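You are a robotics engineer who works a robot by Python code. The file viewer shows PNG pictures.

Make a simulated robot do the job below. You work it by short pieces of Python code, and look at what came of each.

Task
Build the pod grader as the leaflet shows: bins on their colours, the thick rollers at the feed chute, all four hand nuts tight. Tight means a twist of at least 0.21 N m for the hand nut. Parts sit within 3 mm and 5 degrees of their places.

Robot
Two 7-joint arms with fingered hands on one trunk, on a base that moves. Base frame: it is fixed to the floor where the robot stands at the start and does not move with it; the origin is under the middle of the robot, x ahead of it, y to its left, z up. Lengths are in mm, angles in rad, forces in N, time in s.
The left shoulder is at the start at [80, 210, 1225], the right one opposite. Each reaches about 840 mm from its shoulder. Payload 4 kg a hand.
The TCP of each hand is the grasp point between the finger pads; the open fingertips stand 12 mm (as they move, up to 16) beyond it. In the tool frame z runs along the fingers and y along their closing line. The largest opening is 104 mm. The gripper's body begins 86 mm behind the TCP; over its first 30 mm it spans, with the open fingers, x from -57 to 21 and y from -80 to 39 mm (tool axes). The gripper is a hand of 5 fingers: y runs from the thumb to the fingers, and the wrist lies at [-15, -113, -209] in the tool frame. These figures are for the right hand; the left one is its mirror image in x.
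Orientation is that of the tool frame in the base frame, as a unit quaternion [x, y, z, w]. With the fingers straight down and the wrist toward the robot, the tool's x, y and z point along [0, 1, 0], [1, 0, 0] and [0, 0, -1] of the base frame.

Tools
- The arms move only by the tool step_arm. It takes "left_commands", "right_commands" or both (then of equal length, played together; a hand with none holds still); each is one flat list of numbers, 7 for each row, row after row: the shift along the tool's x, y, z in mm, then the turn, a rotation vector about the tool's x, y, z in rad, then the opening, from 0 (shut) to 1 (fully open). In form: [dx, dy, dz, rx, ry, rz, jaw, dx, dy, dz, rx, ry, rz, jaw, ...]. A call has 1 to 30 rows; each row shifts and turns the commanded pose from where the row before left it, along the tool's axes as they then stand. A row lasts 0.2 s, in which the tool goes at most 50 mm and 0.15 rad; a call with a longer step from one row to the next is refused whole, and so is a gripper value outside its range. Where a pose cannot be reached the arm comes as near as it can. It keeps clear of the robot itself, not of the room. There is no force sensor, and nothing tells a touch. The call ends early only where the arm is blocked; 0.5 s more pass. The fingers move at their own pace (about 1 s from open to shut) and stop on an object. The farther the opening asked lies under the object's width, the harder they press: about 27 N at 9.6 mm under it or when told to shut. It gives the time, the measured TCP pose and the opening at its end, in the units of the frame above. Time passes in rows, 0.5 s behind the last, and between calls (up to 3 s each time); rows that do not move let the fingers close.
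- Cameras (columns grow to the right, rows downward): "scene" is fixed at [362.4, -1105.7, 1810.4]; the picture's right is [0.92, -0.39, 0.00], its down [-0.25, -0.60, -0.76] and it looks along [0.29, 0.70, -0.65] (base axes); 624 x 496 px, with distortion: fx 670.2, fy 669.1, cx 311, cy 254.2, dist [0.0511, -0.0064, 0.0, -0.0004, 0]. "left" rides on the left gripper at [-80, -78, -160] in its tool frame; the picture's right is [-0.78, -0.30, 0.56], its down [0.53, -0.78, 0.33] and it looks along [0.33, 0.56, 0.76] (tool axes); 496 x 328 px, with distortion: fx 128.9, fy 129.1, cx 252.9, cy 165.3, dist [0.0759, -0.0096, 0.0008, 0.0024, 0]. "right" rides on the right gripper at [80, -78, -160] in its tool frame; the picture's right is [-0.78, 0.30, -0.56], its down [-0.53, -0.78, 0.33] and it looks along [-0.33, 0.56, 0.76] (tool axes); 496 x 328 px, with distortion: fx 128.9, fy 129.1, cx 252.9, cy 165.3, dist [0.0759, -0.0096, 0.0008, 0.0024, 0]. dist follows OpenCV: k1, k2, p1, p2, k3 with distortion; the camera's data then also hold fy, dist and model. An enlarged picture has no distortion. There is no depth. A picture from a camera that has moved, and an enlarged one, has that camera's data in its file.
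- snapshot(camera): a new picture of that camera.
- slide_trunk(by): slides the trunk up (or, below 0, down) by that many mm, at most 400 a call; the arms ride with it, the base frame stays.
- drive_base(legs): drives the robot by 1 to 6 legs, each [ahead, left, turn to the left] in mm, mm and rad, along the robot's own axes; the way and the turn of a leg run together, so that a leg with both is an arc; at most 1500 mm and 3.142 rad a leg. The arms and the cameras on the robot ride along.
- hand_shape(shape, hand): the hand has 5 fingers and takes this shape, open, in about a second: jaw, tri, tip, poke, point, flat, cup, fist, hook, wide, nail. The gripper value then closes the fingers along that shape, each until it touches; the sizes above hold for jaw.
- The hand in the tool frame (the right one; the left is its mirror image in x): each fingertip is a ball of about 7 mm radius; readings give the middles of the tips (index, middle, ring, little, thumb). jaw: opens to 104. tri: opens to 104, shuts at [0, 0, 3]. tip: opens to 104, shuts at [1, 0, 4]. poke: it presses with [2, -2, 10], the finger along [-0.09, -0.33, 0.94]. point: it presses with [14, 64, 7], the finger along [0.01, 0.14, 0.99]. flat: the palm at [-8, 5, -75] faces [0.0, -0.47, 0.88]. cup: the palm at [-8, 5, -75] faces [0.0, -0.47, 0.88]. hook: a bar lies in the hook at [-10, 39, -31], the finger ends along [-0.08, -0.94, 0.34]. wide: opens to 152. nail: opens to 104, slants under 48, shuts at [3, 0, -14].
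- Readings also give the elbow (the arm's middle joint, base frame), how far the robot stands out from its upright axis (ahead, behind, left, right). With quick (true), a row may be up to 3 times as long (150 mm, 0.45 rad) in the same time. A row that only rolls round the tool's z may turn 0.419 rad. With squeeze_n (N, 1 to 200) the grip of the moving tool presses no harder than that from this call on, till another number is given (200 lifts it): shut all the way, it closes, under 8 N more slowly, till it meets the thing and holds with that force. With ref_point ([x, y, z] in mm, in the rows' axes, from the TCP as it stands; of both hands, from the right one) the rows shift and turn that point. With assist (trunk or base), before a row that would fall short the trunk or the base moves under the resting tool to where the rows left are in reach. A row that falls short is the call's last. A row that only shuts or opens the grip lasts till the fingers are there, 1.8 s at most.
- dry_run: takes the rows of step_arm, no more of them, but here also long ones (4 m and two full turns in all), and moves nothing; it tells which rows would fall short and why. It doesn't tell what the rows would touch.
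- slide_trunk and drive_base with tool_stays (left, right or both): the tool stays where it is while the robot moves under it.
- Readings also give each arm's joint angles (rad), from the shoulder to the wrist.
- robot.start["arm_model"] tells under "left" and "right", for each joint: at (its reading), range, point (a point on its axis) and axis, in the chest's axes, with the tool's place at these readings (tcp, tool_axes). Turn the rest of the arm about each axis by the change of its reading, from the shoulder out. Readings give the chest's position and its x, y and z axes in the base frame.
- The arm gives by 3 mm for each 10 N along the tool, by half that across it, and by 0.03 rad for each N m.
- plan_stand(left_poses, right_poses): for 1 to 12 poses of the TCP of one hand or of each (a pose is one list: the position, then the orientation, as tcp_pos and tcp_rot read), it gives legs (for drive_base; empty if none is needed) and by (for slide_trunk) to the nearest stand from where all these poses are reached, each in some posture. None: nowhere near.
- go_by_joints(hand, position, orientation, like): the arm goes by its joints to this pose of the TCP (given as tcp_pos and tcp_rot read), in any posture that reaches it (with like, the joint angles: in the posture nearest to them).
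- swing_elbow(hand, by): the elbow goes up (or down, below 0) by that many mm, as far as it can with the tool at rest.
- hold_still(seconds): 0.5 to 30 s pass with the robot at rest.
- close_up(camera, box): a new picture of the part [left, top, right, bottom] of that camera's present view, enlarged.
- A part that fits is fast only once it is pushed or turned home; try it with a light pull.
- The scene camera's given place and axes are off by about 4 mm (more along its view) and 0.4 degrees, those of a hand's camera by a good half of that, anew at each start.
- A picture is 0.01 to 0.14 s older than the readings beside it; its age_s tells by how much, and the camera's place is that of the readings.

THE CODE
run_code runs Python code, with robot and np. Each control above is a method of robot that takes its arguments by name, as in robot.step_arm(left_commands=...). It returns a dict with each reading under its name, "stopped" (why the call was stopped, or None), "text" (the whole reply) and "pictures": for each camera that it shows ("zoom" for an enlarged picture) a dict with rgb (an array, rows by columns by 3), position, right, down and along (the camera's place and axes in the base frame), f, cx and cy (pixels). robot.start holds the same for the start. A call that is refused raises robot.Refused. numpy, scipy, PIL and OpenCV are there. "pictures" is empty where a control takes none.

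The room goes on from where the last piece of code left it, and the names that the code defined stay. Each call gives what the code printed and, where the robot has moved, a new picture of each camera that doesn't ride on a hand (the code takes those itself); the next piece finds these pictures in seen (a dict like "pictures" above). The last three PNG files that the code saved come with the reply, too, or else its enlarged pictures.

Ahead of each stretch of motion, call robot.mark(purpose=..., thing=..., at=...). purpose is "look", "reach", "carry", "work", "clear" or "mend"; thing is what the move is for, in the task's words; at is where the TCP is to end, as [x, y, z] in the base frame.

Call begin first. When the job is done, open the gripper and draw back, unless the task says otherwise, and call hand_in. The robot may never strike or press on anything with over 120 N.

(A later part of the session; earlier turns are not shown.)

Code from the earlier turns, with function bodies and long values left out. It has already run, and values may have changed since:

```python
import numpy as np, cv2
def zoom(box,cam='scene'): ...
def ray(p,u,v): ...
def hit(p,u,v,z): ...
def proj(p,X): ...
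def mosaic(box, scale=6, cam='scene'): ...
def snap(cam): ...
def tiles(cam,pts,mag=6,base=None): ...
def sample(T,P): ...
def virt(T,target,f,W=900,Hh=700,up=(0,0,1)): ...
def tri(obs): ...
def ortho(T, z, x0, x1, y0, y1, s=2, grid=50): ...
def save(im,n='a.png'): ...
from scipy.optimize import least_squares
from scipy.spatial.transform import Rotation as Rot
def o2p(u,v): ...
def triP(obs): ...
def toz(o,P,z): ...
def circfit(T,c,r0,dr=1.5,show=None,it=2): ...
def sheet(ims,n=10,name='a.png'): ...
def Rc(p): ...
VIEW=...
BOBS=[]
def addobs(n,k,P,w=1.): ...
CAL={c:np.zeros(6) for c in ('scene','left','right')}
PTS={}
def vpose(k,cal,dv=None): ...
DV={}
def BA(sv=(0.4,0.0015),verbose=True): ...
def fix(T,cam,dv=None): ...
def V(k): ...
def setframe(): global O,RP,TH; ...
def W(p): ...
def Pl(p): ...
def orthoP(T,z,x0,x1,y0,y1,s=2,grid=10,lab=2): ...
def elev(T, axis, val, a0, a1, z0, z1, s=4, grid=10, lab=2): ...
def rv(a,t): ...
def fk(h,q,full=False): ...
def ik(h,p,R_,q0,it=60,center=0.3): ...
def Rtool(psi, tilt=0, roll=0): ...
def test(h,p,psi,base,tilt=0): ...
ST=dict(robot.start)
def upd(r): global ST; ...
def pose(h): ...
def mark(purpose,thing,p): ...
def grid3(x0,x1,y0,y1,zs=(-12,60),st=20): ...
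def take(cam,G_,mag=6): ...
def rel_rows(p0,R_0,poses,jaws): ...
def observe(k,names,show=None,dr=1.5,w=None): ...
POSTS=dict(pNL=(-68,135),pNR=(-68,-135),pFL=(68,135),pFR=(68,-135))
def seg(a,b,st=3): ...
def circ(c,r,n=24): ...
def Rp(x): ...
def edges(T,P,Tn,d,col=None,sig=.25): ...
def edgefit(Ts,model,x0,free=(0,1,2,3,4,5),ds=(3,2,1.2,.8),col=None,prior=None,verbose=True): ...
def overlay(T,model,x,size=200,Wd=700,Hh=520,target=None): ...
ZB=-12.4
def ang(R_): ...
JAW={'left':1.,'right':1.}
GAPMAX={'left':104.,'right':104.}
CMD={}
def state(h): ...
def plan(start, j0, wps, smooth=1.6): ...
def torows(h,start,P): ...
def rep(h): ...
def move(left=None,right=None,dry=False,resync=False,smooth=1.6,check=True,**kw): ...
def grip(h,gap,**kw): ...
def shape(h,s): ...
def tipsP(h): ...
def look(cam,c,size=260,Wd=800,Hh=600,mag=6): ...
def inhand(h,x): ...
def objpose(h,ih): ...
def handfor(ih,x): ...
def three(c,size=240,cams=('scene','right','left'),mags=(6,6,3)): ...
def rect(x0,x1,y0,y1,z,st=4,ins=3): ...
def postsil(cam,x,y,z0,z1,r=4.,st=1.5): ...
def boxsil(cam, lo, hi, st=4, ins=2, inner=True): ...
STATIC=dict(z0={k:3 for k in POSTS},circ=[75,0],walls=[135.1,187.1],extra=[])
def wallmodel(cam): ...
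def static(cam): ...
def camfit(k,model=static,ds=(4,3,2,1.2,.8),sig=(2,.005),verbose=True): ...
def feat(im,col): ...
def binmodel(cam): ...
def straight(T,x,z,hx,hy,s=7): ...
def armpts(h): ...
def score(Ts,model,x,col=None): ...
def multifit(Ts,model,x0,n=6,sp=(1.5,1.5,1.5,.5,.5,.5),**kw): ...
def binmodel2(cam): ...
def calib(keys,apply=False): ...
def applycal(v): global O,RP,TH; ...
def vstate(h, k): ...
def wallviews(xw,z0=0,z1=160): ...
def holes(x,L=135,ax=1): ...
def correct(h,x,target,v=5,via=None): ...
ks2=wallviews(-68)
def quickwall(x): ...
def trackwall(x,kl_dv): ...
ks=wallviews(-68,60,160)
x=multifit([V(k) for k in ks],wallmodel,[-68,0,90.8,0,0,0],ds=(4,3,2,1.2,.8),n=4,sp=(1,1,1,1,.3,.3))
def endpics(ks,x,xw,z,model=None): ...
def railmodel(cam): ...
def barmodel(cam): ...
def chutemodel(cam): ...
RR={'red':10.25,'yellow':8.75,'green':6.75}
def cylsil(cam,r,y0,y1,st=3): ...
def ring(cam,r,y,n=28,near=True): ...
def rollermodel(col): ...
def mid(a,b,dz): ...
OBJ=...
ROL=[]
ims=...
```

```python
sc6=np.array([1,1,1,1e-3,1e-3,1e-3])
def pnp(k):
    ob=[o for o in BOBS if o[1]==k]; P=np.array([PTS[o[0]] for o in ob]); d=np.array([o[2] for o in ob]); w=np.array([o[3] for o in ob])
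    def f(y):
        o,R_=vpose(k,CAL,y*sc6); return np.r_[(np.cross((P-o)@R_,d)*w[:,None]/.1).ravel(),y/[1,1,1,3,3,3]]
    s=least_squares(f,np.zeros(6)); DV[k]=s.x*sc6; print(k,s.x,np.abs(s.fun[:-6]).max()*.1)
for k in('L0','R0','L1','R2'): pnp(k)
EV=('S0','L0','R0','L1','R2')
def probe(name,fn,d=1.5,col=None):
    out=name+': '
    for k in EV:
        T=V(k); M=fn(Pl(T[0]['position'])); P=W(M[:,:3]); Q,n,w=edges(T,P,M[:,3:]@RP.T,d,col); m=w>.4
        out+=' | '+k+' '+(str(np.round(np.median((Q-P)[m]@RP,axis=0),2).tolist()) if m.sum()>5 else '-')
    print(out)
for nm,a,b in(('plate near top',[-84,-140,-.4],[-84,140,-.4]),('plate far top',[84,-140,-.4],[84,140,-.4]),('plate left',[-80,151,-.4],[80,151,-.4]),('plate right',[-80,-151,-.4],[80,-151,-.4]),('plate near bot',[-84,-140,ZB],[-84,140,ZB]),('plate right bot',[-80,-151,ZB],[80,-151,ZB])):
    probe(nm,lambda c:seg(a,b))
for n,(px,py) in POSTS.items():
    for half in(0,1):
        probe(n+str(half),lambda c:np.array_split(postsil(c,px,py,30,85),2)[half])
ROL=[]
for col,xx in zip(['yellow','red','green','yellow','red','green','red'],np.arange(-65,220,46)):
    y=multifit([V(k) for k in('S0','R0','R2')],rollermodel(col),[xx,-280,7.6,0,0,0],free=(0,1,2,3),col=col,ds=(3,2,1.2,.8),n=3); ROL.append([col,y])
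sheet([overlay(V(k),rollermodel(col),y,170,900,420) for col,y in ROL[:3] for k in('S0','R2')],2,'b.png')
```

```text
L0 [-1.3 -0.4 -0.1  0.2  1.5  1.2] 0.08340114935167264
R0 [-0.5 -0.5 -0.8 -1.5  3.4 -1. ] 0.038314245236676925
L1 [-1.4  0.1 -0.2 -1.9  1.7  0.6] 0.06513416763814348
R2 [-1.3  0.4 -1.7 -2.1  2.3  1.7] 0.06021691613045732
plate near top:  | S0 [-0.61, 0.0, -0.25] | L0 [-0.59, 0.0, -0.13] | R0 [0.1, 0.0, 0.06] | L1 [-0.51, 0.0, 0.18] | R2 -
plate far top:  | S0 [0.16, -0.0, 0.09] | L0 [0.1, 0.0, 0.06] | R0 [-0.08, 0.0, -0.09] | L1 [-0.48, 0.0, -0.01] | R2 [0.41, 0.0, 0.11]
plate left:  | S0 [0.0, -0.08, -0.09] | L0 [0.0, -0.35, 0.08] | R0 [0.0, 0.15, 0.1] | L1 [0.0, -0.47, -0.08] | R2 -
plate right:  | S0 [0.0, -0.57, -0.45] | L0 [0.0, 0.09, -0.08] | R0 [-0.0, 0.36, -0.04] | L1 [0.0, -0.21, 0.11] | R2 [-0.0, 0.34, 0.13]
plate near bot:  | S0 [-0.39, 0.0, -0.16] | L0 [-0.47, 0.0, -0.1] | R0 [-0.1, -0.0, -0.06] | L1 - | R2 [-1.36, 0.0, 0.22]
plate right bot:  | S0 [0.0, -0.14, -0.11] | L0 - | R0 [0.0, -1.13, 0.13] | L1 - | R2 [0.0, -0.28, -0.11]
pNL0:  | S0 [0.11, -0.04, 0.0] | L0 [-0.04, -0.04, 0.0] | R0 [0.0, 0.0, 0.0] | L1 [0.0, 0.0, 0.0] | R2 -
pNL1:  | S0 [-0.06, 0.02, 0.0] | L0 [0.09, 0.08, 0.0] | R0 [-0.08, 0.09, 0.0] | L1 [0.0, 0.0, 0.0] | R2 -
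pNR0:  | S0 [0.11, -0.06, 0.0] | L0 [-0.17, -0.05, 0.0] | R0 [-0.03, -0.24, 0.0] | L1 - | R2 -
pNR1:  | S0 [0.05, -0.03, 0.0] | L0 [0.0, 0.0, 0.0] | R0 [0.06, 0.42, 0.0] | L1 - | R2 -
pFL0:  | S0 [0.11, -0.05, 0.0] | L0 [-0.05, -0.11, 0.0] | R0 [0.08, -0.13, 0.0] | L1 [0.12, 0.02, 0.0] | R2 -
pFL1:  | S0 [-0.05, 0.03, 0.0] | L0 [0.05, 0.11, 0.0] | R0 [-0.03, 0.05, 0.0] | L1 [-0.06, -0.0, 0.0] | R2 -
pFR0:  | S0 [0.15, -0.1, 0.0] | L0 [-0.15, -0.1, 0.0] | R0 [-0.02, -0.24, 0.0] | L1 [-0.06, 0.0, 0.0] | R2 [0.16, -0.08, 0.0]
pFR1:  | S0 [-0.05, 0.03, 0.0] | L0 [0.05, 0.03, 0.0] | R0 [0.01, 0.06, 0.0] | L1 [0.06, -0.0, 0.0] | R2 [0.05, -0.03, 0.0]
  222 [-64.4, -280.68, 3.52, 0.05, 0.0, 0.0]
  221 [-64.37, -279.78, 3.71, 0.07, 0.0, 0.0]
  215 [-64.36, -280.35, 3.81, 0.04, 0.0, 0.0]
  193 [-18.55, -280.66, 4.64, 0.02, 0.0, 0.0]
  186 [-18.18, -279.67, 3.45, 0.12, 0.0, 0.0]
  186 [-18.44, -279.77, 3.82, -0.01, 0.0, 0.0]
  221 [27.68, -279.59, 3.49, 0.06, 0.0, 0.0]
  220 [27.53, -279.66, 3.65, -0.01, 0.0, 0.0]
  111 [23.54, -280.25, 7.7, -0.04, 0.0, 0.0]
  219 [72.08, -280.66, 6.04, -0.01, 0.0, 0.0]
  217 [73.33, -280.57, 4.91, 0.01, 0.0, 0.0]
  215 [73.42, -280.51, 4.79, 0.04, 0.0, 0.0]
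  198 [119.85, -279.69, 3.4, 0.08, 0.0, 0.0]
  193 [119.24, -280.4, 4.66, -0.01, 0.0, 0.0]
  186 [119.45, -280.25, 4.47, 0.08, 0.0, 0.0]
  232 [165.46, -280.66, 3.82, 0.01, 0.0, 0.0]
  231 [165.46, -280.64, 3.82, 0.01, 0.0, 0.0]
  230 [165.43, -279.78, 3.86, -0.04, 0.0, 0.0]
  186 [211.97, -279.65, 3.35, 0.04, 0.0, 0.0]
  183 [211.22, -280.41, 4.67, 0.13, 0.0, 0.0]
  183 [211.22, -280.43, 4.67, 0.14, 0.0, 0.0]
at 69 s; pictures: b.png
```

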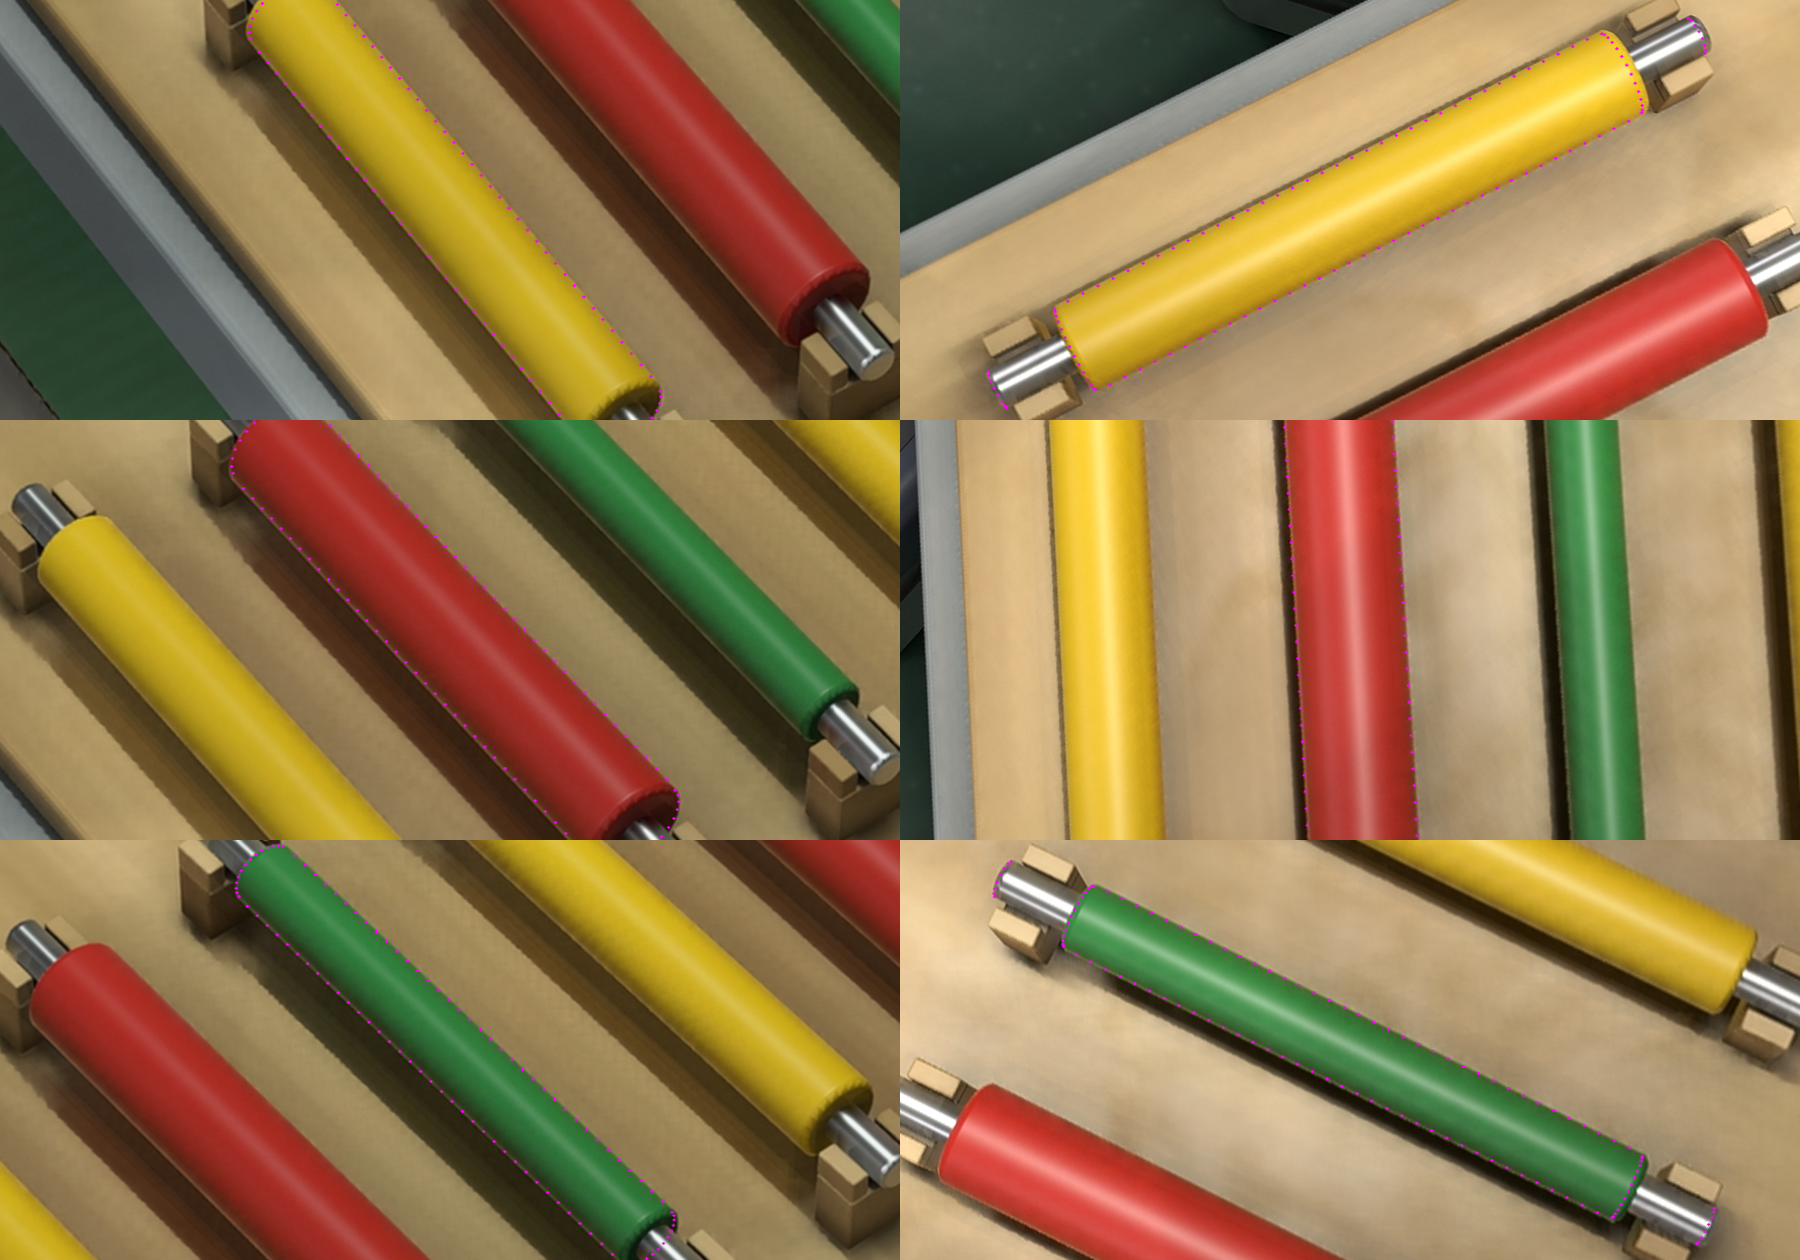

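```python
RR.update(red=10.1,yellow=8.6,green=6.6)
def rollermodel(col):
    def m(cam):
        r=RR[col]; out=[cylsil(cam,r,-55,55)]
        for s in(1,-1):
            out.append(ring(cam,r-.3,s*58.7,28,not cam[1]*s>59)); out.append(ring(cam,3.8,s*74.8,16,not cam[1]*s>75))
        return np.vstack(out)
    return m
for i,(col,y) in enumerate(ROL):
    ROL[i][1]=edgefit([V(k) for k in('S0','R0','R2')],rollermodel(col),[-64.4+46*i,-280.2,3.7,0,0,0],(0,1,2,3),col=col,ds=(1.2,.8))
def railmodel(cam):
    M=boxsil(cam,[-7.5,-147,0],[7.5,147,8],3); return np.vstack([M,circ([0,135,8],4.8),circ([0,-135,8],4.8)])
def nutmodel(cam): return circ([0,0,14],4.2)
OBJ['railA'][0]=OBJ['railB'][0]=railmodel
OBJ['wall2']=[wallmodel,np.array([187.1,0,ZB-.1,0,0,0])]
for i,(col,y) in enumerate(ROL): OBJ['r%d'%i]=[rollermodel(col),y]
for n in('n1','n2','n3','n4'): OBJ[n]=[nutmodel,np.r_[Pl(PTS[n])-[0,0,14],0,0,0]]
def placed(model,x,cam):
    R_=Rp(x); M=model((cam-x[:3])@R_); return np.c_[M[:,:3]@R_.T+x[:3],M[:,3:]@R_.T]
def static(cam):
    out=[postsil(cam,*POSTS[k],z,86,st=1.) for k,z in STATIC['z0'].items()]
    for n,(m,x_) in OBJ.items():
        M=placed(m,x_,cam); out.append(M[M[:,2]>ZB+1.5])
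    if cam[0]<84: out.append(seg([84,-145,-.4],[84,145,-.4],8))
    if cam[1]<151: out.append(seg([-80,151,-.4],[80,151,-.4],8))
    if cam[1]>-151: out.append(seg([-80,-151,-.4],[80,-151,-.4],8))
    return np.vstack(out)
def setpose(k,k0):
    o,R_=vpose(k0,CAL,DV[k0]); w=VIEW[k]; DV[k]=np.r_[w['R'].T@(o-w['o']),Rot.from_matrix(w['R'].T@R_).as_rotvec()]-CAL[w['cam']]
def jointfit(ks,model,x0,ds=(1.5,1.,.8,.6),col=None,free=(0,1,2,3,4,5),sig=(1.5,.004),verbose=True):
    hv=[k for k in ks if VIEW[k]['cam']!='scene']; x=np.array(x0,float); x00=x.copy(); free=list(free)
    for d in ds:
        D=[]
        for k in ks:
            T=V(k); o,R_=vpose(k,CAL,DV.get(k)); cam=Pl(o)
            for obj in((True,False) if k in hv else (True,)):
                M=model((cam-x[:3])@Rp(x)) if obj else static(cam); Mp=placed(model,x,cam) if obj else M
                Q,n,w=edges(T,W(Mp[:,:3]),Mp[:,3:]@RP.T,d,col if obj else None); m=w>0
                D.append((k,obj,M[m,:3],(Q[m]-o)@R_,n[m]@R_,w[m]))
        def f(v,parts=False):
            y=x.copy(); y[free]=v[:len(free)]; dv={k:v[len(free)+6*i:len(free)+6*i+6]*sc6 for i,k in enumerate(hv)}; r=[]; Ry=Rp(y)
            for k,obj,M,Qc,nc,w in D:
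                o,R_=vpose(k,CAL,dv.get(k)); P=W(M@Ry.T+y[:3] if obj else M); r.append((((P-o)@R_-Qc)*nc).sum(1)*w)
            if parts: return r
            return np.concatenate(r+[dv[k]/np.repeat(sig,3)*.3 for k in hv]+[((y-x00)*.03)[free]])
        s=least_squares(f,np.concatenate([x[free]]+[DV.get(k,np.zeros(6))/sc6 for k in hv]),loss='cauchy',f_scale=max(.15,d/7))
        x[free]=s.x[:len(free)]
        for i,k in enumerate(hv): DV[k]=s.x[len(free)+6*i:len(free)+6*i+6]*sc6
    if verbose:
        print('joint',np.round(x,2).tolist(),[(k,'o' if obj else 's',int(((np.abs(r/w)<.25)&(w>.3)).sum()),len(w)) for (k,obj,_,_,_,w),r in zip(D,f(s.x,True))])
        for k in hv: print('   ',k,DV[k]/sc6,'at',Pl(vpose(k,CAL,DV[k])[0]))
    return x
GA=grid3(-90,320,-370,370,(-12,60))
def allviews(G_,cams=('scene','left','right')):
    ks=[]
    for cam in cams:
        k=take(cam,G_ if cam=='scene' else np.vstack([G_,GA]),6 if cam=='scene' else 4.5); ks.append(k)
        if cam!='scene': camfit(k)
    return ks
ks=allviews(grid3(-85,-50,-155,155,np.linspace(60,160,5),15))
x=multifit([V(k) for k in ks],wallmodel,[-68,0,90.8,0,0,0],ds=(3,2,1.2,.8),n=4,sp=(1,1,1,.5,.3,.3))
x=jointfit(ks,wallmodel,x);print(holes(x))
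endpics(ks,x,-68,115)
```

```text
fit [-64.33, -280.22, 3.86, 0.02, 0.0, 0.0] ['105/116', '92/116', '105/116']
fit [-18.21, -280.26, 3.59, 0.01, 0.0, 0.0] ['106/116', '62/116', '101/112']
fit [27.82, -280.17, 3.47, 0.02, 0.0, 0.0] ['101/116', '88/116', '106/116']
fit [73.81, -280.26, 4.04, 0.01, 0.0, 0.0] ['86/116', '55/116', '105/114']
fit [120.03, -280.21, 3.37, 0.06, 0.0, 0.0] ['100/116', '66/116', '105/116']
fit [166.18, -280.0, 3.2, 0.02, 0.0, 0.0] ['95/116', '89/116', '106/114']
fit [212.17, -280.05, 3.26, -0.02, 0.0, 0.0] ['102/116', '62/116', '100/116']
L88 cam shift [-1.1 -0.5 -1.6] rot mrad [-1.6 -0.3  0.1] inl 500/792 tcp shift [-1.  -0.7 -1.5]
R89 cam shift [1.3 3.7 2.7] rot mrad [-4.5  7.6 -6.1] inl 532/765 tcp shift [-0.4  2.5  2.4]
  370 [-68.36, 0.5, 91.44, -0.12, -0.58, 0.37]
  370 [-68.35, 0.5, 91.43, -0.12, -0.58, 0.37]
  369 [-68.37, 0.41, 91.4, -0.11, -0.59, 0.34]
joint [-69.4, 0.34, 91.43, -0.09, 0.53, 0.6] [('S87', 'o', 138, 229), ('L88', 'o', 158, 293), ('L88', 's', 1003, 1982), ('R89', 'o', 168, 223), ('R89', 's', 1058, 1753)]
    L88 [ 0.6 -1.8  0.7 -1.4 -0.   1. ] at [-27.  414.  330.5]
    R89 [-1.7 -0.4 -2.  -2.4  2.4  1.1] at [-149.2   84.4  294.4]
[[-69.17, 135.33, 92.84], [-69.63, -134.65, 90.02]]
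at 69 s; pictures: a.png
```

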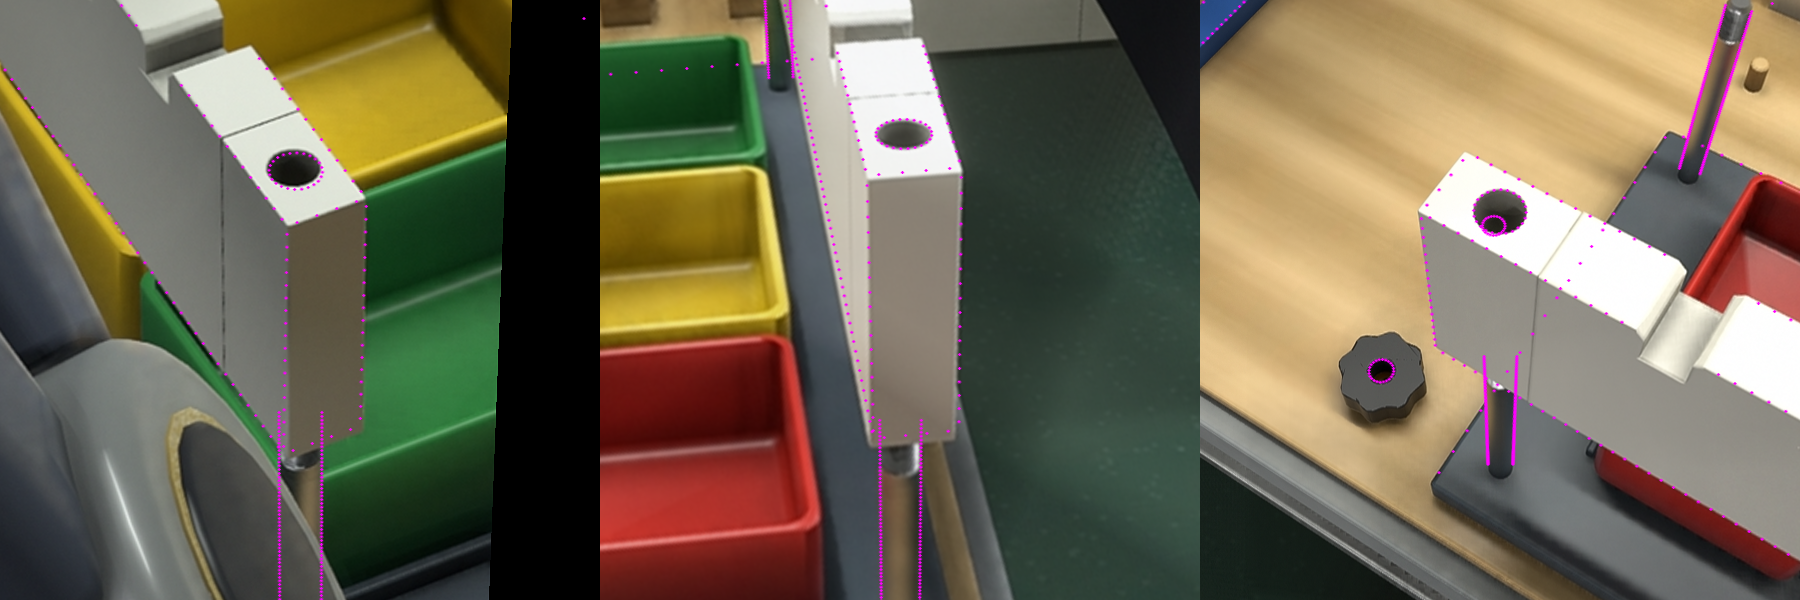

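```python
ZB=-13.4
def wallmodel(cam):
    M=boxsil(cam,[-8,-147,0],[8,147,59],2.5)
    notch=(M[:,2]>58.9)&(np.abs(M[:,4])>.5)&(np.abs(M[:,1])<106)&(np.abs((M[:,1]+16)%32-16)<8.5)
    ends=boxsil(cam,[-8,-147,0],[8,147,59],.8); ends=ends[np.abs(ends[:,3])>.5]
    return np.vstack([M[~notch],ends,circ([0,135,59],4.8,32),circ([0,-135,59],4.8,32)])
def railmodel(cam):
    M=boxsil(cam,[-7.5,-147,0],[7.5,147,9],3); return np.vstack([M,circ([0,135,9],4.8,32),circ([0,-135,9],4.8,32)])
def barmodel(cam):
    M=boxsil(cam,[-12,-80,0],[12,80,3.7],3,inner=False); M=M[~((M[:,2]>3)&(np.abs(M[:,1])<50))]
    return np.vstack([M,circ([0,68,3.7],4.9,32),circ([0,-68,3.7],4.9,32)])
def chutemodel(cam):
    M=boxsil(cam,[-35,-80,0],[15,80,4],3); M=M[~((M[:,0]>14)&(np.abs(M[:,1])<50))]
    return np.vstack([M,circ([0,68,4],4.8,32),circ([0,-68,4],4.8,32)])
def nutmodel(cam): return circ([0,0,15],4.2)
OBJ.update({'railA':[railmodel,mid('bAf','bAn',9)],'railB':[railmodel,mid('bBL','bBR',9)],'bar':[barmodel,mid('gL','gR',3.7)],'chute':[chutemodel,mid('oL','oR',4)],'wall2':[wallmodel,np.array([187.1,0,-13.5,0,0,0])]})
for n in('n1','n2','n3','n4'): OBJ[n]=[nutmodel,np.r_[Pl(PTS[n])-[0,0,15],0,0,0]]
for n in ('railA','railB','bar','chute','wall2'): print(n,OBJ[n][1]); edgefit([V(k) for k in EV],*OBJ[n],ds=(1,.8))
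x=multifit([V(k) for k in ks],wallmodel,[-68,0,90.3,0,0,0],ds=(3,2,1.2,.8),n=4,sp=(1,1,1,.5,.3,.3))
x=jointfit(ks,wallmodel,x);print(holes(x))
endpics(ks,x,-68,115)
```

```text
railA [117.5 349.2 -13.5 -89.4   0.   -0. ]
fit [117.37, 348.85, -13.18, -89.48, 1.36, 0.01] ['260/367', '239/367', '0/367', '191/362', '0/362']
railB [302.8 173.5  -5.6   0.9   0.   -3. ]
fit [303.24, 173.07, -5.71, 1.08, -2.98, -3.01] ['251/367', '240/362', '178/367', '236/362', '122/367']
bar [ 298.  -291.7  -13.5   -0.     0.     0. ]
fit [298.19, -291.64, -13.32, 0.06, -1.22, 0.08] ['116/148', '85/148', '125/148', '81/148', '112/148']
chute [261.1 221.1 -13.4  -3.3   0.    0. ]
fit [260.7, 221.1, -13.21, -3.2, -1.39, 0.13] ['147/233', '191/218', '71/233', '162/233', '54/233']
wall2 [187.1   0.  -13.5   0.    0.    0. ]
fit [186.92, -0.06, -13.55, 0.02, 0.18, 0.03] ['288/443', '249/443', '193/402', '343/402', '260/443']
  608 [-68.79, 0.71, 90.11, -0.06, 0.05, 0.67]
  607 [-68.79, 0.75, 90.1, -0.06, 0.05, 0.68]
  607 [-68.79, 0.72, 90.11, -0.06, 0.04, 0.67]
joint [-68.82, 0.62, 90.18, -0.05, 0.05, 0.68] [('S87', 'o', 206, 326), ('L88', 'o', 207, 405), ('L88', 's', 1043, 2045), ('R89', 'o', 206, 286), ('R89', 's', 1081, 1804)]
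    L88 [ 0.4 -1.5  0.3 -1.3  0.6  0.7] at [-26.9 414.4 330.8]
    R89 [-1.8 -0.4 -2.  -2.3  2.8  0.9] at [-149.3   84.5  294.4]
[[-68.7, 135.61, 91.79], [-68.94, -134.37, 88.58]]
at 69 s; pictures: a.png
```

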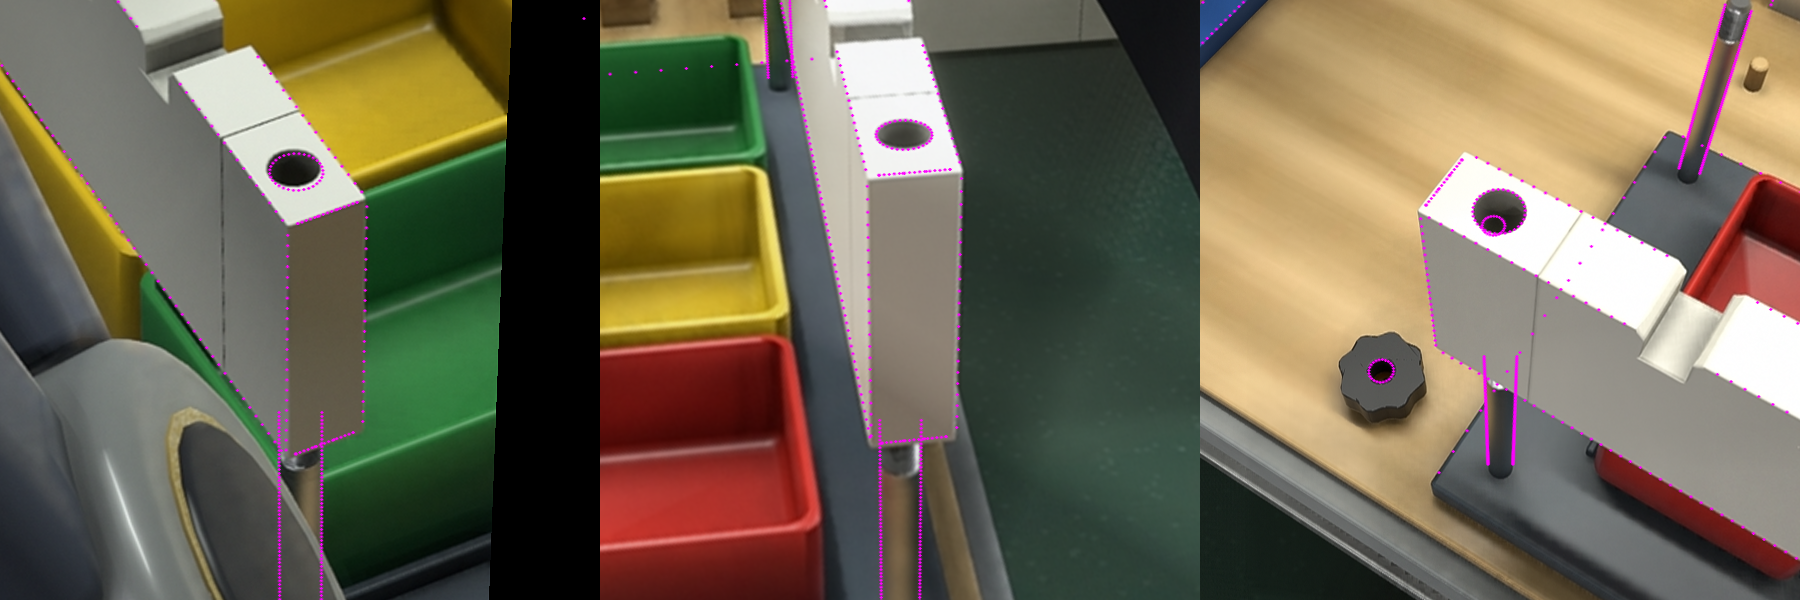

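```python
mark('work','side wall',[-68,0,47])
IH=inhand('right',x); g=handfor(IH,[-68,0,90.2,0,0,0])
r=move(right=[(*g,None,1.5,.03),(*g,None,1.5),(g[0],g[1],g[2]-12,*g[3:],None,3)],resync=True,smooth=.8)
KL=ks[1]
def wallcheck(xw,x0,cams=('scene','left')):
    G_=grid3(xw-17,xw+17,-155,155,np.linspace(x0[2]-10,x0[2]+65,4),15); ks=[]
    for cam in cams:
        k=take(cam,G_); ks.append(k)
        if cam=='left': setpose(k,KL)
    x=multifit([V(k) for k in ks],wallmodel,x0,ds=(5,3,2,1.2,.8),n=6,sp=(1,1,3,.5,.5,1)); print(holes(x))
    sheet([overlay(V(ks[0]),wallmodel,x,130,600,600,target=[xw,-135,x[2]+25]),overlay(V(ks[1]),wallmodel,x,130,600,600,target=[xw,135,x[2]+25])],3)
    return x
x=wallcheck(-68,np.array([-68,0,80,0,0,0.]))
```

```text
t 70.6 6 rows
right at [-66.25, -0.91, 126.24, -1.15, 1.27, -1.78] gap 11.9 elbow [-188.1 -270.   191.2] q [0.325, 0.511, -1.583, 2.094, -0.154, -1.929, 1.25]
   err [0.51, -0.15, -0.73, -0.15, -0.1, 0.03]
  451 [-67.7, -0.39, 78.05, -0.06, -0.26, -0.41]
  450 [-67.7, -0.37, 78.05, -0.06, -0.25, -0.4]
  450 [-67.7, -0.4, 78.06, -0.06, -0.26, -0.41]
[[-67.56, 134.6, 77.08], [-67.85, -135.39, 79.01]]
at 71 s; pictures: scene, a.png
```

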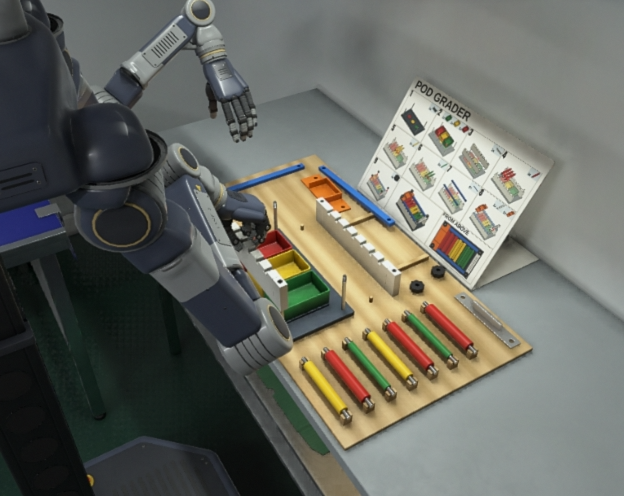

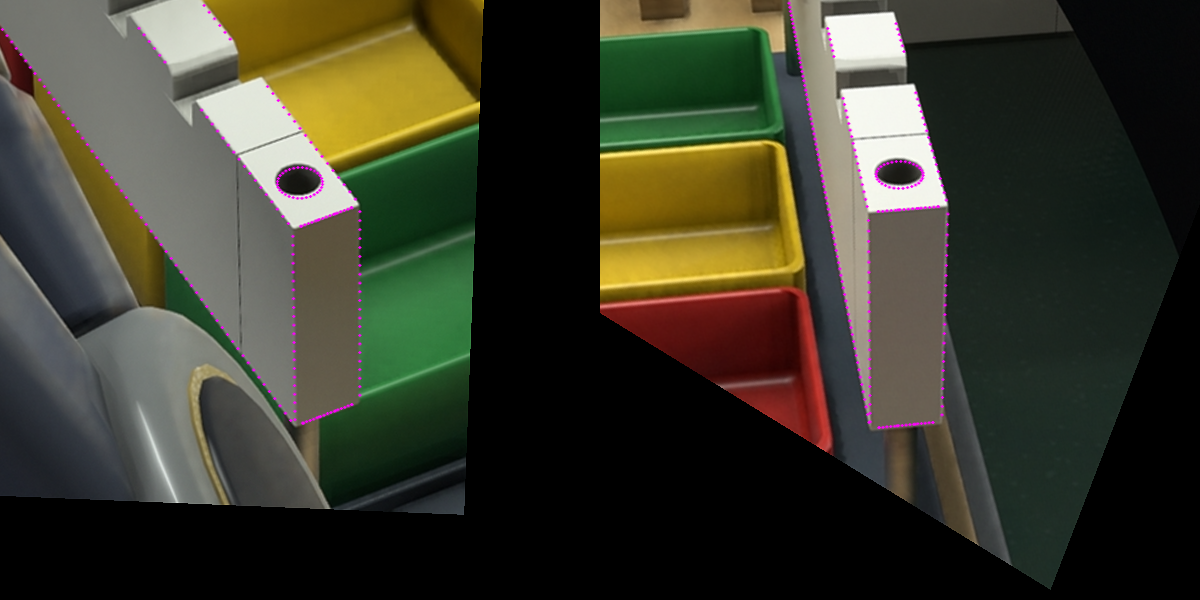

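```python
IH=inhand('right',x); g=handfor(IH,[-68,0,0,0,0,0])
r=move(right=[(g[0],g[1],g[2]+60,*g[3:],None,8),(g[0],g[1],g[2]+8,*g[3:],None,12),(*g,None,5)],resync=True,smooth=1)
print(tipsP('right'))
x=wallcheck(-68,np.array([-68,0,0,0,0,0.]))
```

```text
t 72.9 10 rows
right at [-67.01, -0.6, 48.24, -1.15, 0.96, -1.6] gap 9.9 elbow [-216.5 -297.5  186.8] q [0.592, 0.461, -1.913, 1.936, -0.225, -1.669, 1.358]
   err [-0.68, 0.26, 0.06, -0.06, -0.05, -0.22]
[[-54.1   8.5  43.1]
 [-55.1 -11.8  44.3]
 [-72.8 -24.  115. ]
 [-74.6 -35.  119. ]
 [-80.9   0.   45.3]]
  437 [-68.05, -1.44, -0.61, -0.22, -0.08, -0.38]
  436 [-68.05, -1.46, -0.61, -0.22, -0.09, -0.39]
  436 [-68.05, -1.48, -0.61, -0.22, -0.09, -0.39]
[[-67.53, 133.55, -1.51], [-68.57, -136.44, 0.3]]
at 73 s; pictures: scene, a.png
```

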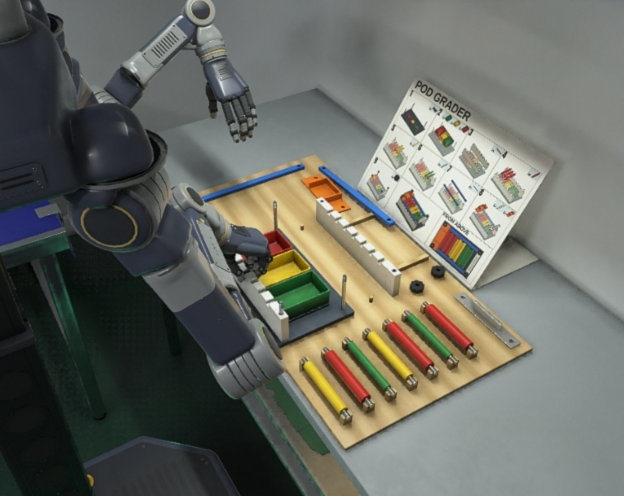

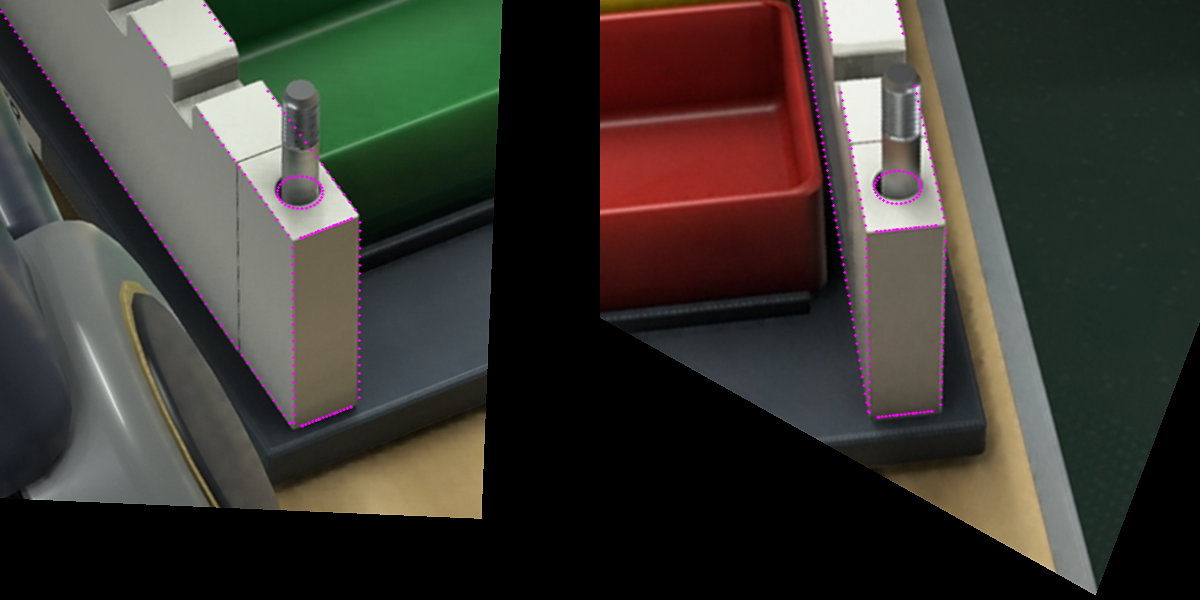

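```python
probe('w2 left end',lambda c:seg([181,147,45.5],[193,147,45.5],.5));probe('w2 right end',lambda c:seg([181,-147,45.5],[193,-147,45.5],.5))
probe('w2 near',lambda c:seg([179.1,110,45.5],[179.1,145,45.5],.5));probe('w2 far',lambda c:seg([195.1,110,45.5],[195.1,145,45.5],.5))
mark('clear','side wall',[-67,0,85])
grip('right',28)
STATIC['z0'].update(pNL=62,pNR=62)
s=CMD['right']
mark('reach','side wall',[187,0,35])
r=move(right=[(s[0],s[1],90,*s[3:],None,25),(187.1,0,90,0,0,0,32),(187.1,0,60,0,0,0,32,25),(187.1,0,35,0,0,0,32,12)])
kr=take('right',grid3(60,300,-160,300,(0,60)),4);camfit(kr);print(vstate('right',kr))
save(virt(V(kr),W([187,0,40]),900,800,600)['rgb'])
```

```text
w2 left end:  | S0 [0.0, 0.39, 0.45] | L0 [-0.0, 0.93, -0.25] | R0 [0.0, 0.63, 0.45] | L1 [0.0, 0.77, 0.14] | R2 -
w2 right end:  | S0 [-0.0, -0.69, -0.58] | L0 [0.0, -0.47, 0.47] | R0 [0.0, -0.95, 0.12] | L1 [-0.0, -0.68, 0.38] | R2 [0.0, -0.93, -0.42]
w2 near:  | S0 [0.0, 0.0, 0.0] | L0 [-0.04, -0.0, -0.04] | R0 [-0.03, -0.0, -0.05] | L1 [0.06, 0.0, 0.02] | R2 -
w2 far:  | S0 [-0.05, -0.0, -0.04] | L0 [0.0, 0.0, 0.0] | R0 [0.0, -0.0, 0.0] | L1 [-0.11, -0.0, -0.03] | R2 -
right at [-67.43, -0.03, 47.84, -1.15, 0.87, -1.68] gap 26.5 elbow [-216.5 -297.5  186.8] q [0.588, 0.459, -1.909, 1.934, -0.225, -1.67, 1.358]
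   err [-1.1, 0.83, -0.34, -0.06, -0.13, -0.3]
   tips [[9.2, 20.9, 4.6], [-9.1, 20.8, 3.8], [-24.7, -7.0, -56.4], [-36.9, -8.0, -63.7], [0.1, -21.9, 3.6]]
t 77.5 13 rows
right at [184.79, -0.13, 35.54, -0.18, -0.01, -0.16] gap 29.7 elbow [-108.7 -255.1  243.9] q [0.154, 0.824, -1.22, 1.161, 0.22, -1.147, 1.019]
   err [-2.31, -0.13, 0.54, -0.18, -0.01, -0.16]
R94 cam shift [3.1 1.  0.7] rot mrad [-1.6 18.4 -3.6] inl 363/457 tcp shift [-0.1  0.5 -0.6]
[184.7   0.4  34.9  -0.4  -1.1  -0.3]
at 77 s; pictures: scene, a.png
```

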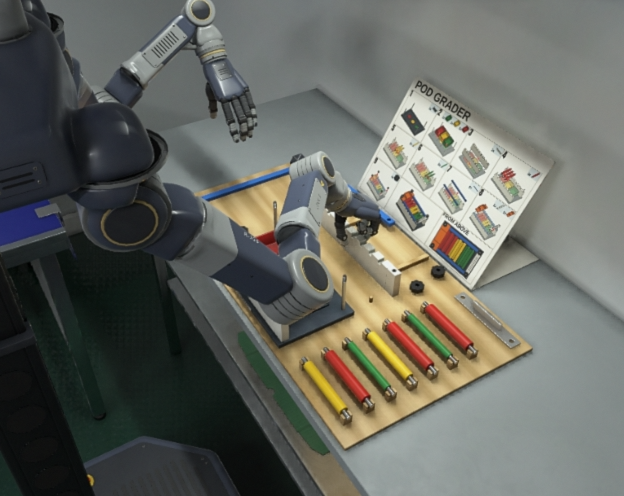

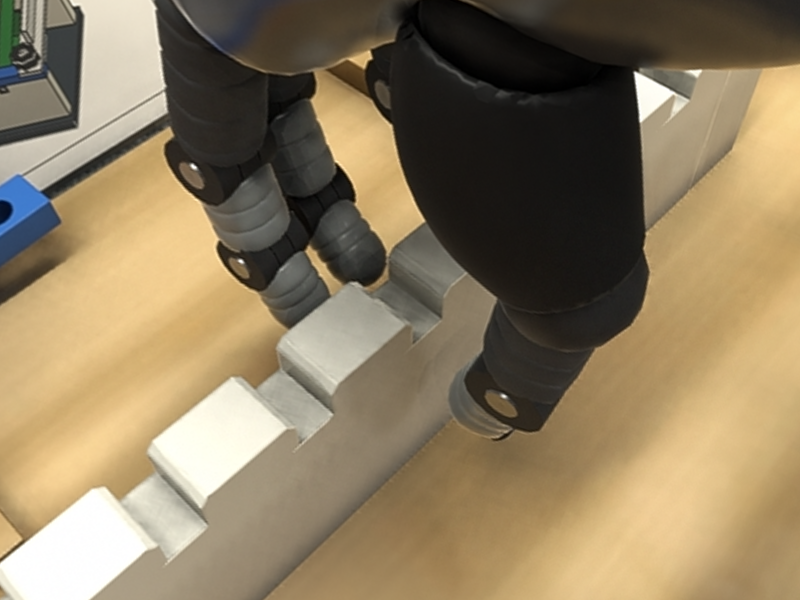

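```python
def wallmodel(cam):
    M=boxsil(cam,[-8,-148,0],[8,148,59],2.5)
    notch=(M[:,2]>58.9)&(np.abs(M[:,4])>.5)&(np.abs(M[:,1])<106)&(np.abs((M[:,1]+16)%32-16)<8.5)
    ends=boxsil(cam,[-8,-148,0],[8,148,59],.8); ends=ends[np.abs(ends[:,3])>.5]
    return np.vstack([M[~notch],ends,circ([0,135,59],4.8,32),circ([0,-135,59],4.8,32)])
def shift_grip(h,target,gap,**kw):
    s=CMD[h]; j=gap/GAPMAX[h]
    rows=torows(h,s,[np.r_[target,JAW[h]]])+[0,0,0,0,0,0,float(j)]
    upd(robot.step_arm(**{h+'_commands':rows},**kw)); CMD[h]=np.array(target,float); JAW[h]=j; rep(h); print('   tips',ST[h+'_fingertips'])
CMD['right']=np.array([184.8,.2,35.2,-.2,0,-.15])
shift_grip('right',[187.1,0,35,0,0,0],0,squeeze_n=14)
del OBJ['wall2']
IH=inhand('right',[187.1,0,-13.5,0,0,0]); dz=35+13.5
mark('carry','side wall',[68,0,dz])
r=move(right=[(187.1,0,55,0,0,0,None,12),(187.1,0,dz+108,0,0,0,None,30),(68,0,dz+108,0,0,0,None,25),(68,0,dz+97,0,0,0,None,10)],smooth=2)
upd(robot.hold_still(seconds=.6))
x=objpose('right',IH);print(x,ST['right_fingertips'])
ks=allviews(grid3(50,85,-155,155,np.linspace(60,160,5),15))
x=multifit([V(k) for k in ks],wallmodel,x,ds=(5,3,2,1.2,.8),n=7,sp=(1,1,1,2,1,1))
x=jointfit(ks,wallmodel,x);print(holes(x))
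endpics(ks,x,68,115)
```

```text
right at [187.13, 1.35, 34.94, -0.02, -0.09, -0.07] gap 9.8 elbow [-107.8 -256.5  243.7] q [0.148, 0.827, -1.216, 1.152, 0.223, -1.143, 1.016]
   err [0.03, 1.35, -0.06, -0.02, -0.09, -0.07]
   tips [[9.1, 11.8, 3.8], [-9.0, 11.5, 3.8], [-25.2, -6.7, -60.6], [-36.8, -8.4, -66.7], [0.0, -13.9, 3.0]]
t 82.1 13 rows
right at [69.43, -1.19, 146.44, -0.18, -0.01, -0.16] gap 9.7 elbow [-120.6 -282.1  235.9] q [0.281, 0.798, -1.274, 1.785, 0.208, -1.672, 1.098]
   err [1.43, -1.19, 0.94, -0.18, -0.01, -0.16]
[69.3 -2.2 98.  -0.2  0.1 -0.1] [[9.1, 11.8, 3.8], [-9.0, 11.5, 3.8], [-25.0, -6.0, -65.3], [-36.8, -5.1, -70.5], [-0.6, -12.9, 3.1]]
L96 cam shift [-0.6  0.1 -3.6] rot mrad [-3.9 -1.6 -1.5] inl 414/681 tcp shift [-0.5 -0.7 -3.1]
R97 cam shift [ 0.3  3.1 -2. ] rot mrad [-4.2  2.  -3.9] inl 382/536 tcp shift [-0.4  2.1 -1.8]
  715 [68.07, -0.25, 95.62, -0.93, 0.86, 0.9]
  715 [68.07, -0.25, 95.62, -0.93, 0.86, 0.9]
  715 [68.07, -0.25, 95.62, -0.93, 0.86, 0.9]
joint [67.96, -0.42, 96.5, -0.93, 0.77, 1.11] [('S95', 'o', 253, 335), ('L96', 'o', 290, 371), ('L96', 's', 768, 1503), ('R97', 'o', 264, 320), ('R97', 's', 1053, 1670)]
    L96 [ 0.9 -0.9  1.   0.1 -0.8  1.4] at [-26.6 414.5 329.9]
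    R97 [-2.2 -0.7 -0.2 -2.5  1.5  2.2] at [-10.2  80.8 303.9]
[[70.19, 134.54, 99.1], [65.72, -135.38, 93.89]]
at 83 s; pictures: scene, a.png
```

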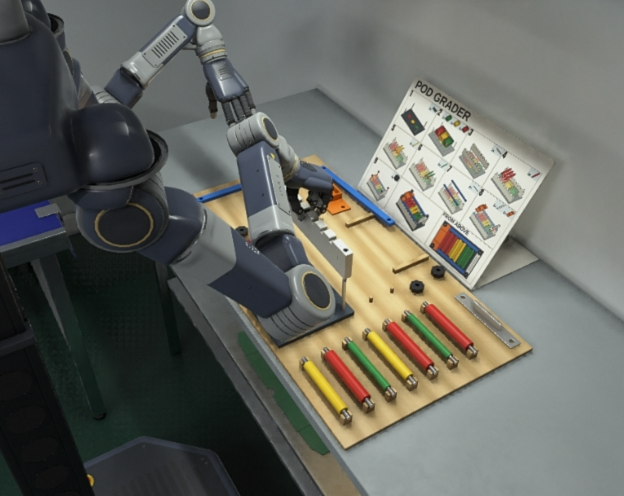

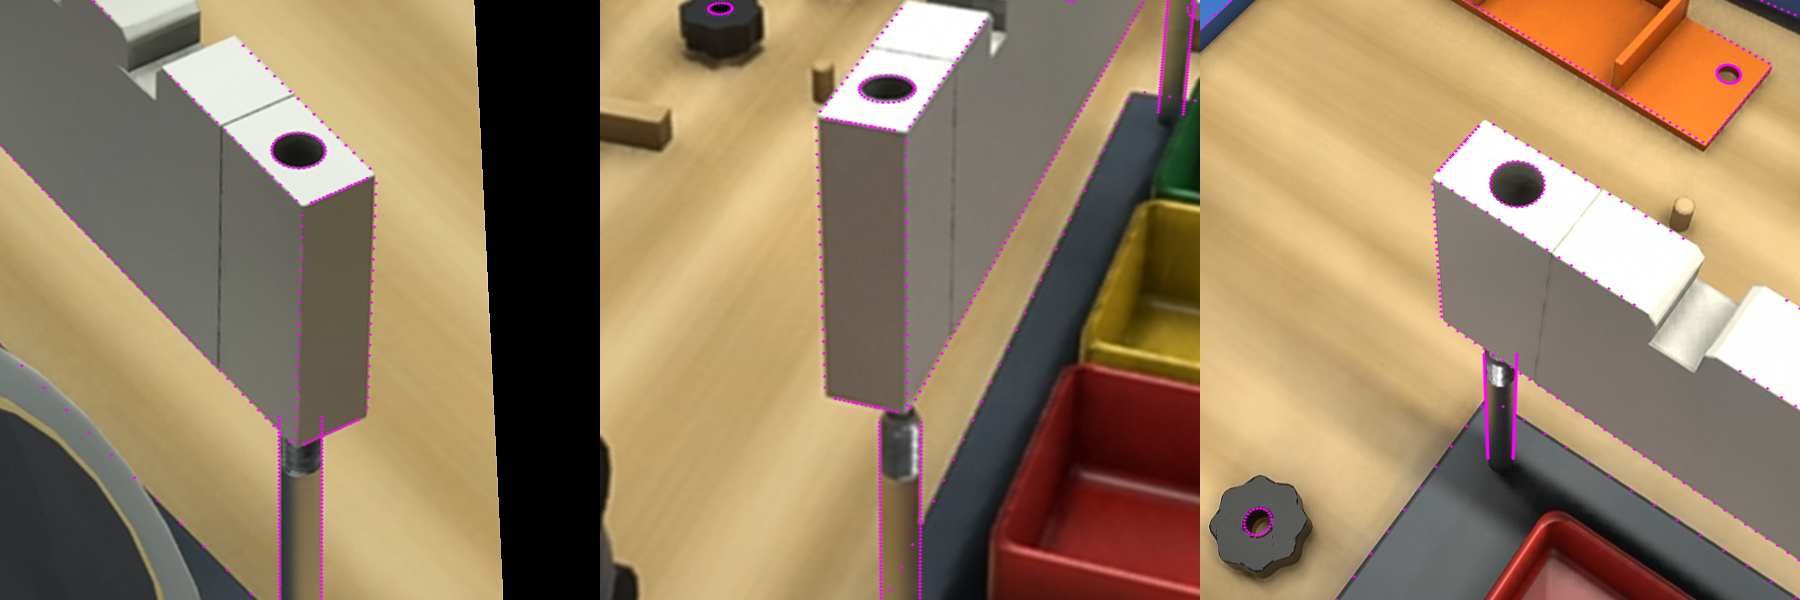

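```python
KL=ks[1]
IH=correct('right',x,[68,0,91,0,0,0],v=3,via=3)
x=wallcheck(68,np.array([68,0,91,0,0,0.]))
```

```text
t 83.6 3 rows
right at [68.68, 1.95, 140.64, 1.37, 0.97, -0.98] gap 9.6 elbow [-123.5 -281.5  236.7] q [0.284, 0.789, -1.299, 1.782, 0.183, -1.649, 1.087]
   err [-0.09, 1.33, -0.31, 0.6, 0.4, 0.29]
  539 [69.09, 0.83, 91.81, 0.4, -0.22, 0.35]
  539 [69.09, 0.74, 91.82, 0.39, -0.24, 0.33]
  538 [69.09, 0.7, 91.83, 0.38, -0.24, 0.32]
[[68.14, 135.83, 92.65], [70.05, -134.16, 90.98]]
at 84 s; pictures: scene, a.png
```

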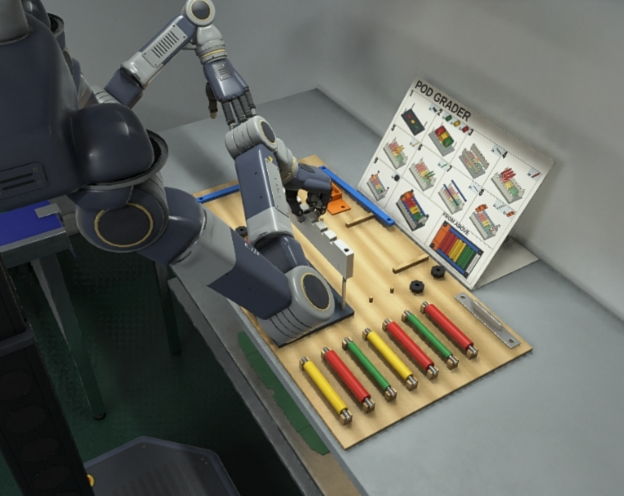

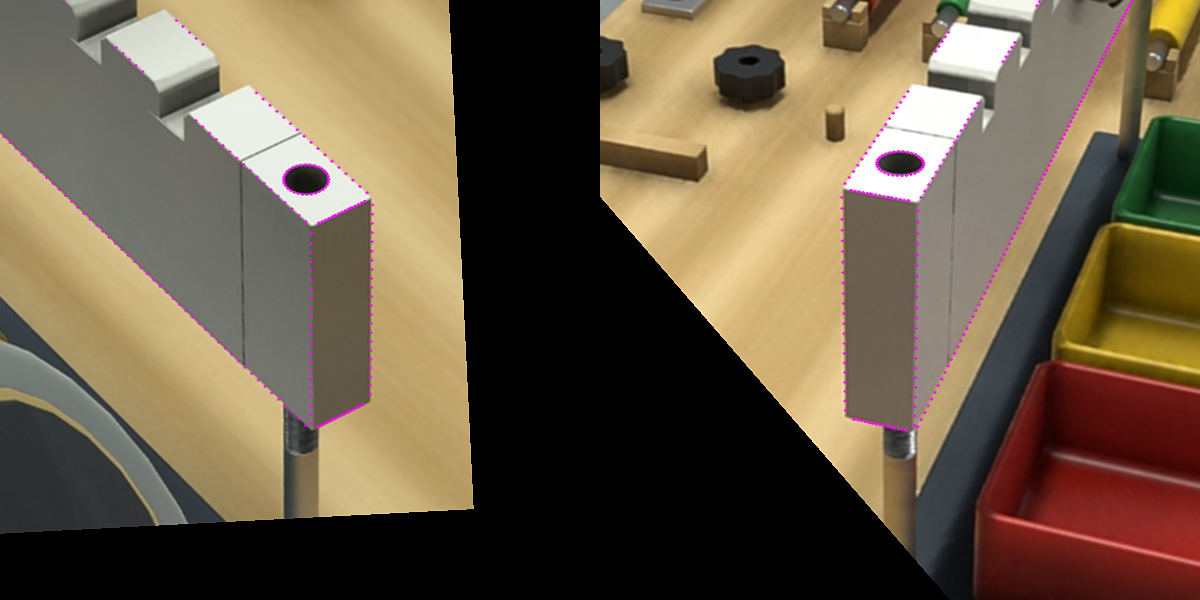

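```python
mark('work','side wall',[68,0,48])
IH=inhand('right',x); tg=np.array([68,0,91.3,0,0,0]); tg=tg+.15*(x-tg); g=handfor(IH,tg)
r=move(right=[(*g,None,1.5,.03),(*g,None,1.5),(g[0],g[1],g[2]-12,*g[3:],None,3)],resync=True,smooth=.8)
x=wallcheck(68,np.array([68,0,80,0,0,0.]))
```

```text
t 85.3 6 rows
right at [68.04, 1.03, 126.54, 0.79, 0.62, -1.43] gap 9.7 elbow [-130.8 -279.9  230.7] q [0.293, 0.773, -1.332, 1.763, 0.168, -1.63, 1.107]
   err [0.12, -0.47, -1.66, -0.23, -0.16, -0.16]
  530 [66.99, -0.59, 78.37, 0.07, 0.4, -0.0]
  530 [66.99, -0.53, 78.36, 0.08, 0.41, 0.02]
  529 [66.99, -0.54, 78.37, 0.08, 0.41, 0.01]
[[66.83, 134.41, 78.37], [67.15, -135.59, 78.37]]
at 85 s; pictures: scene, a.png
```

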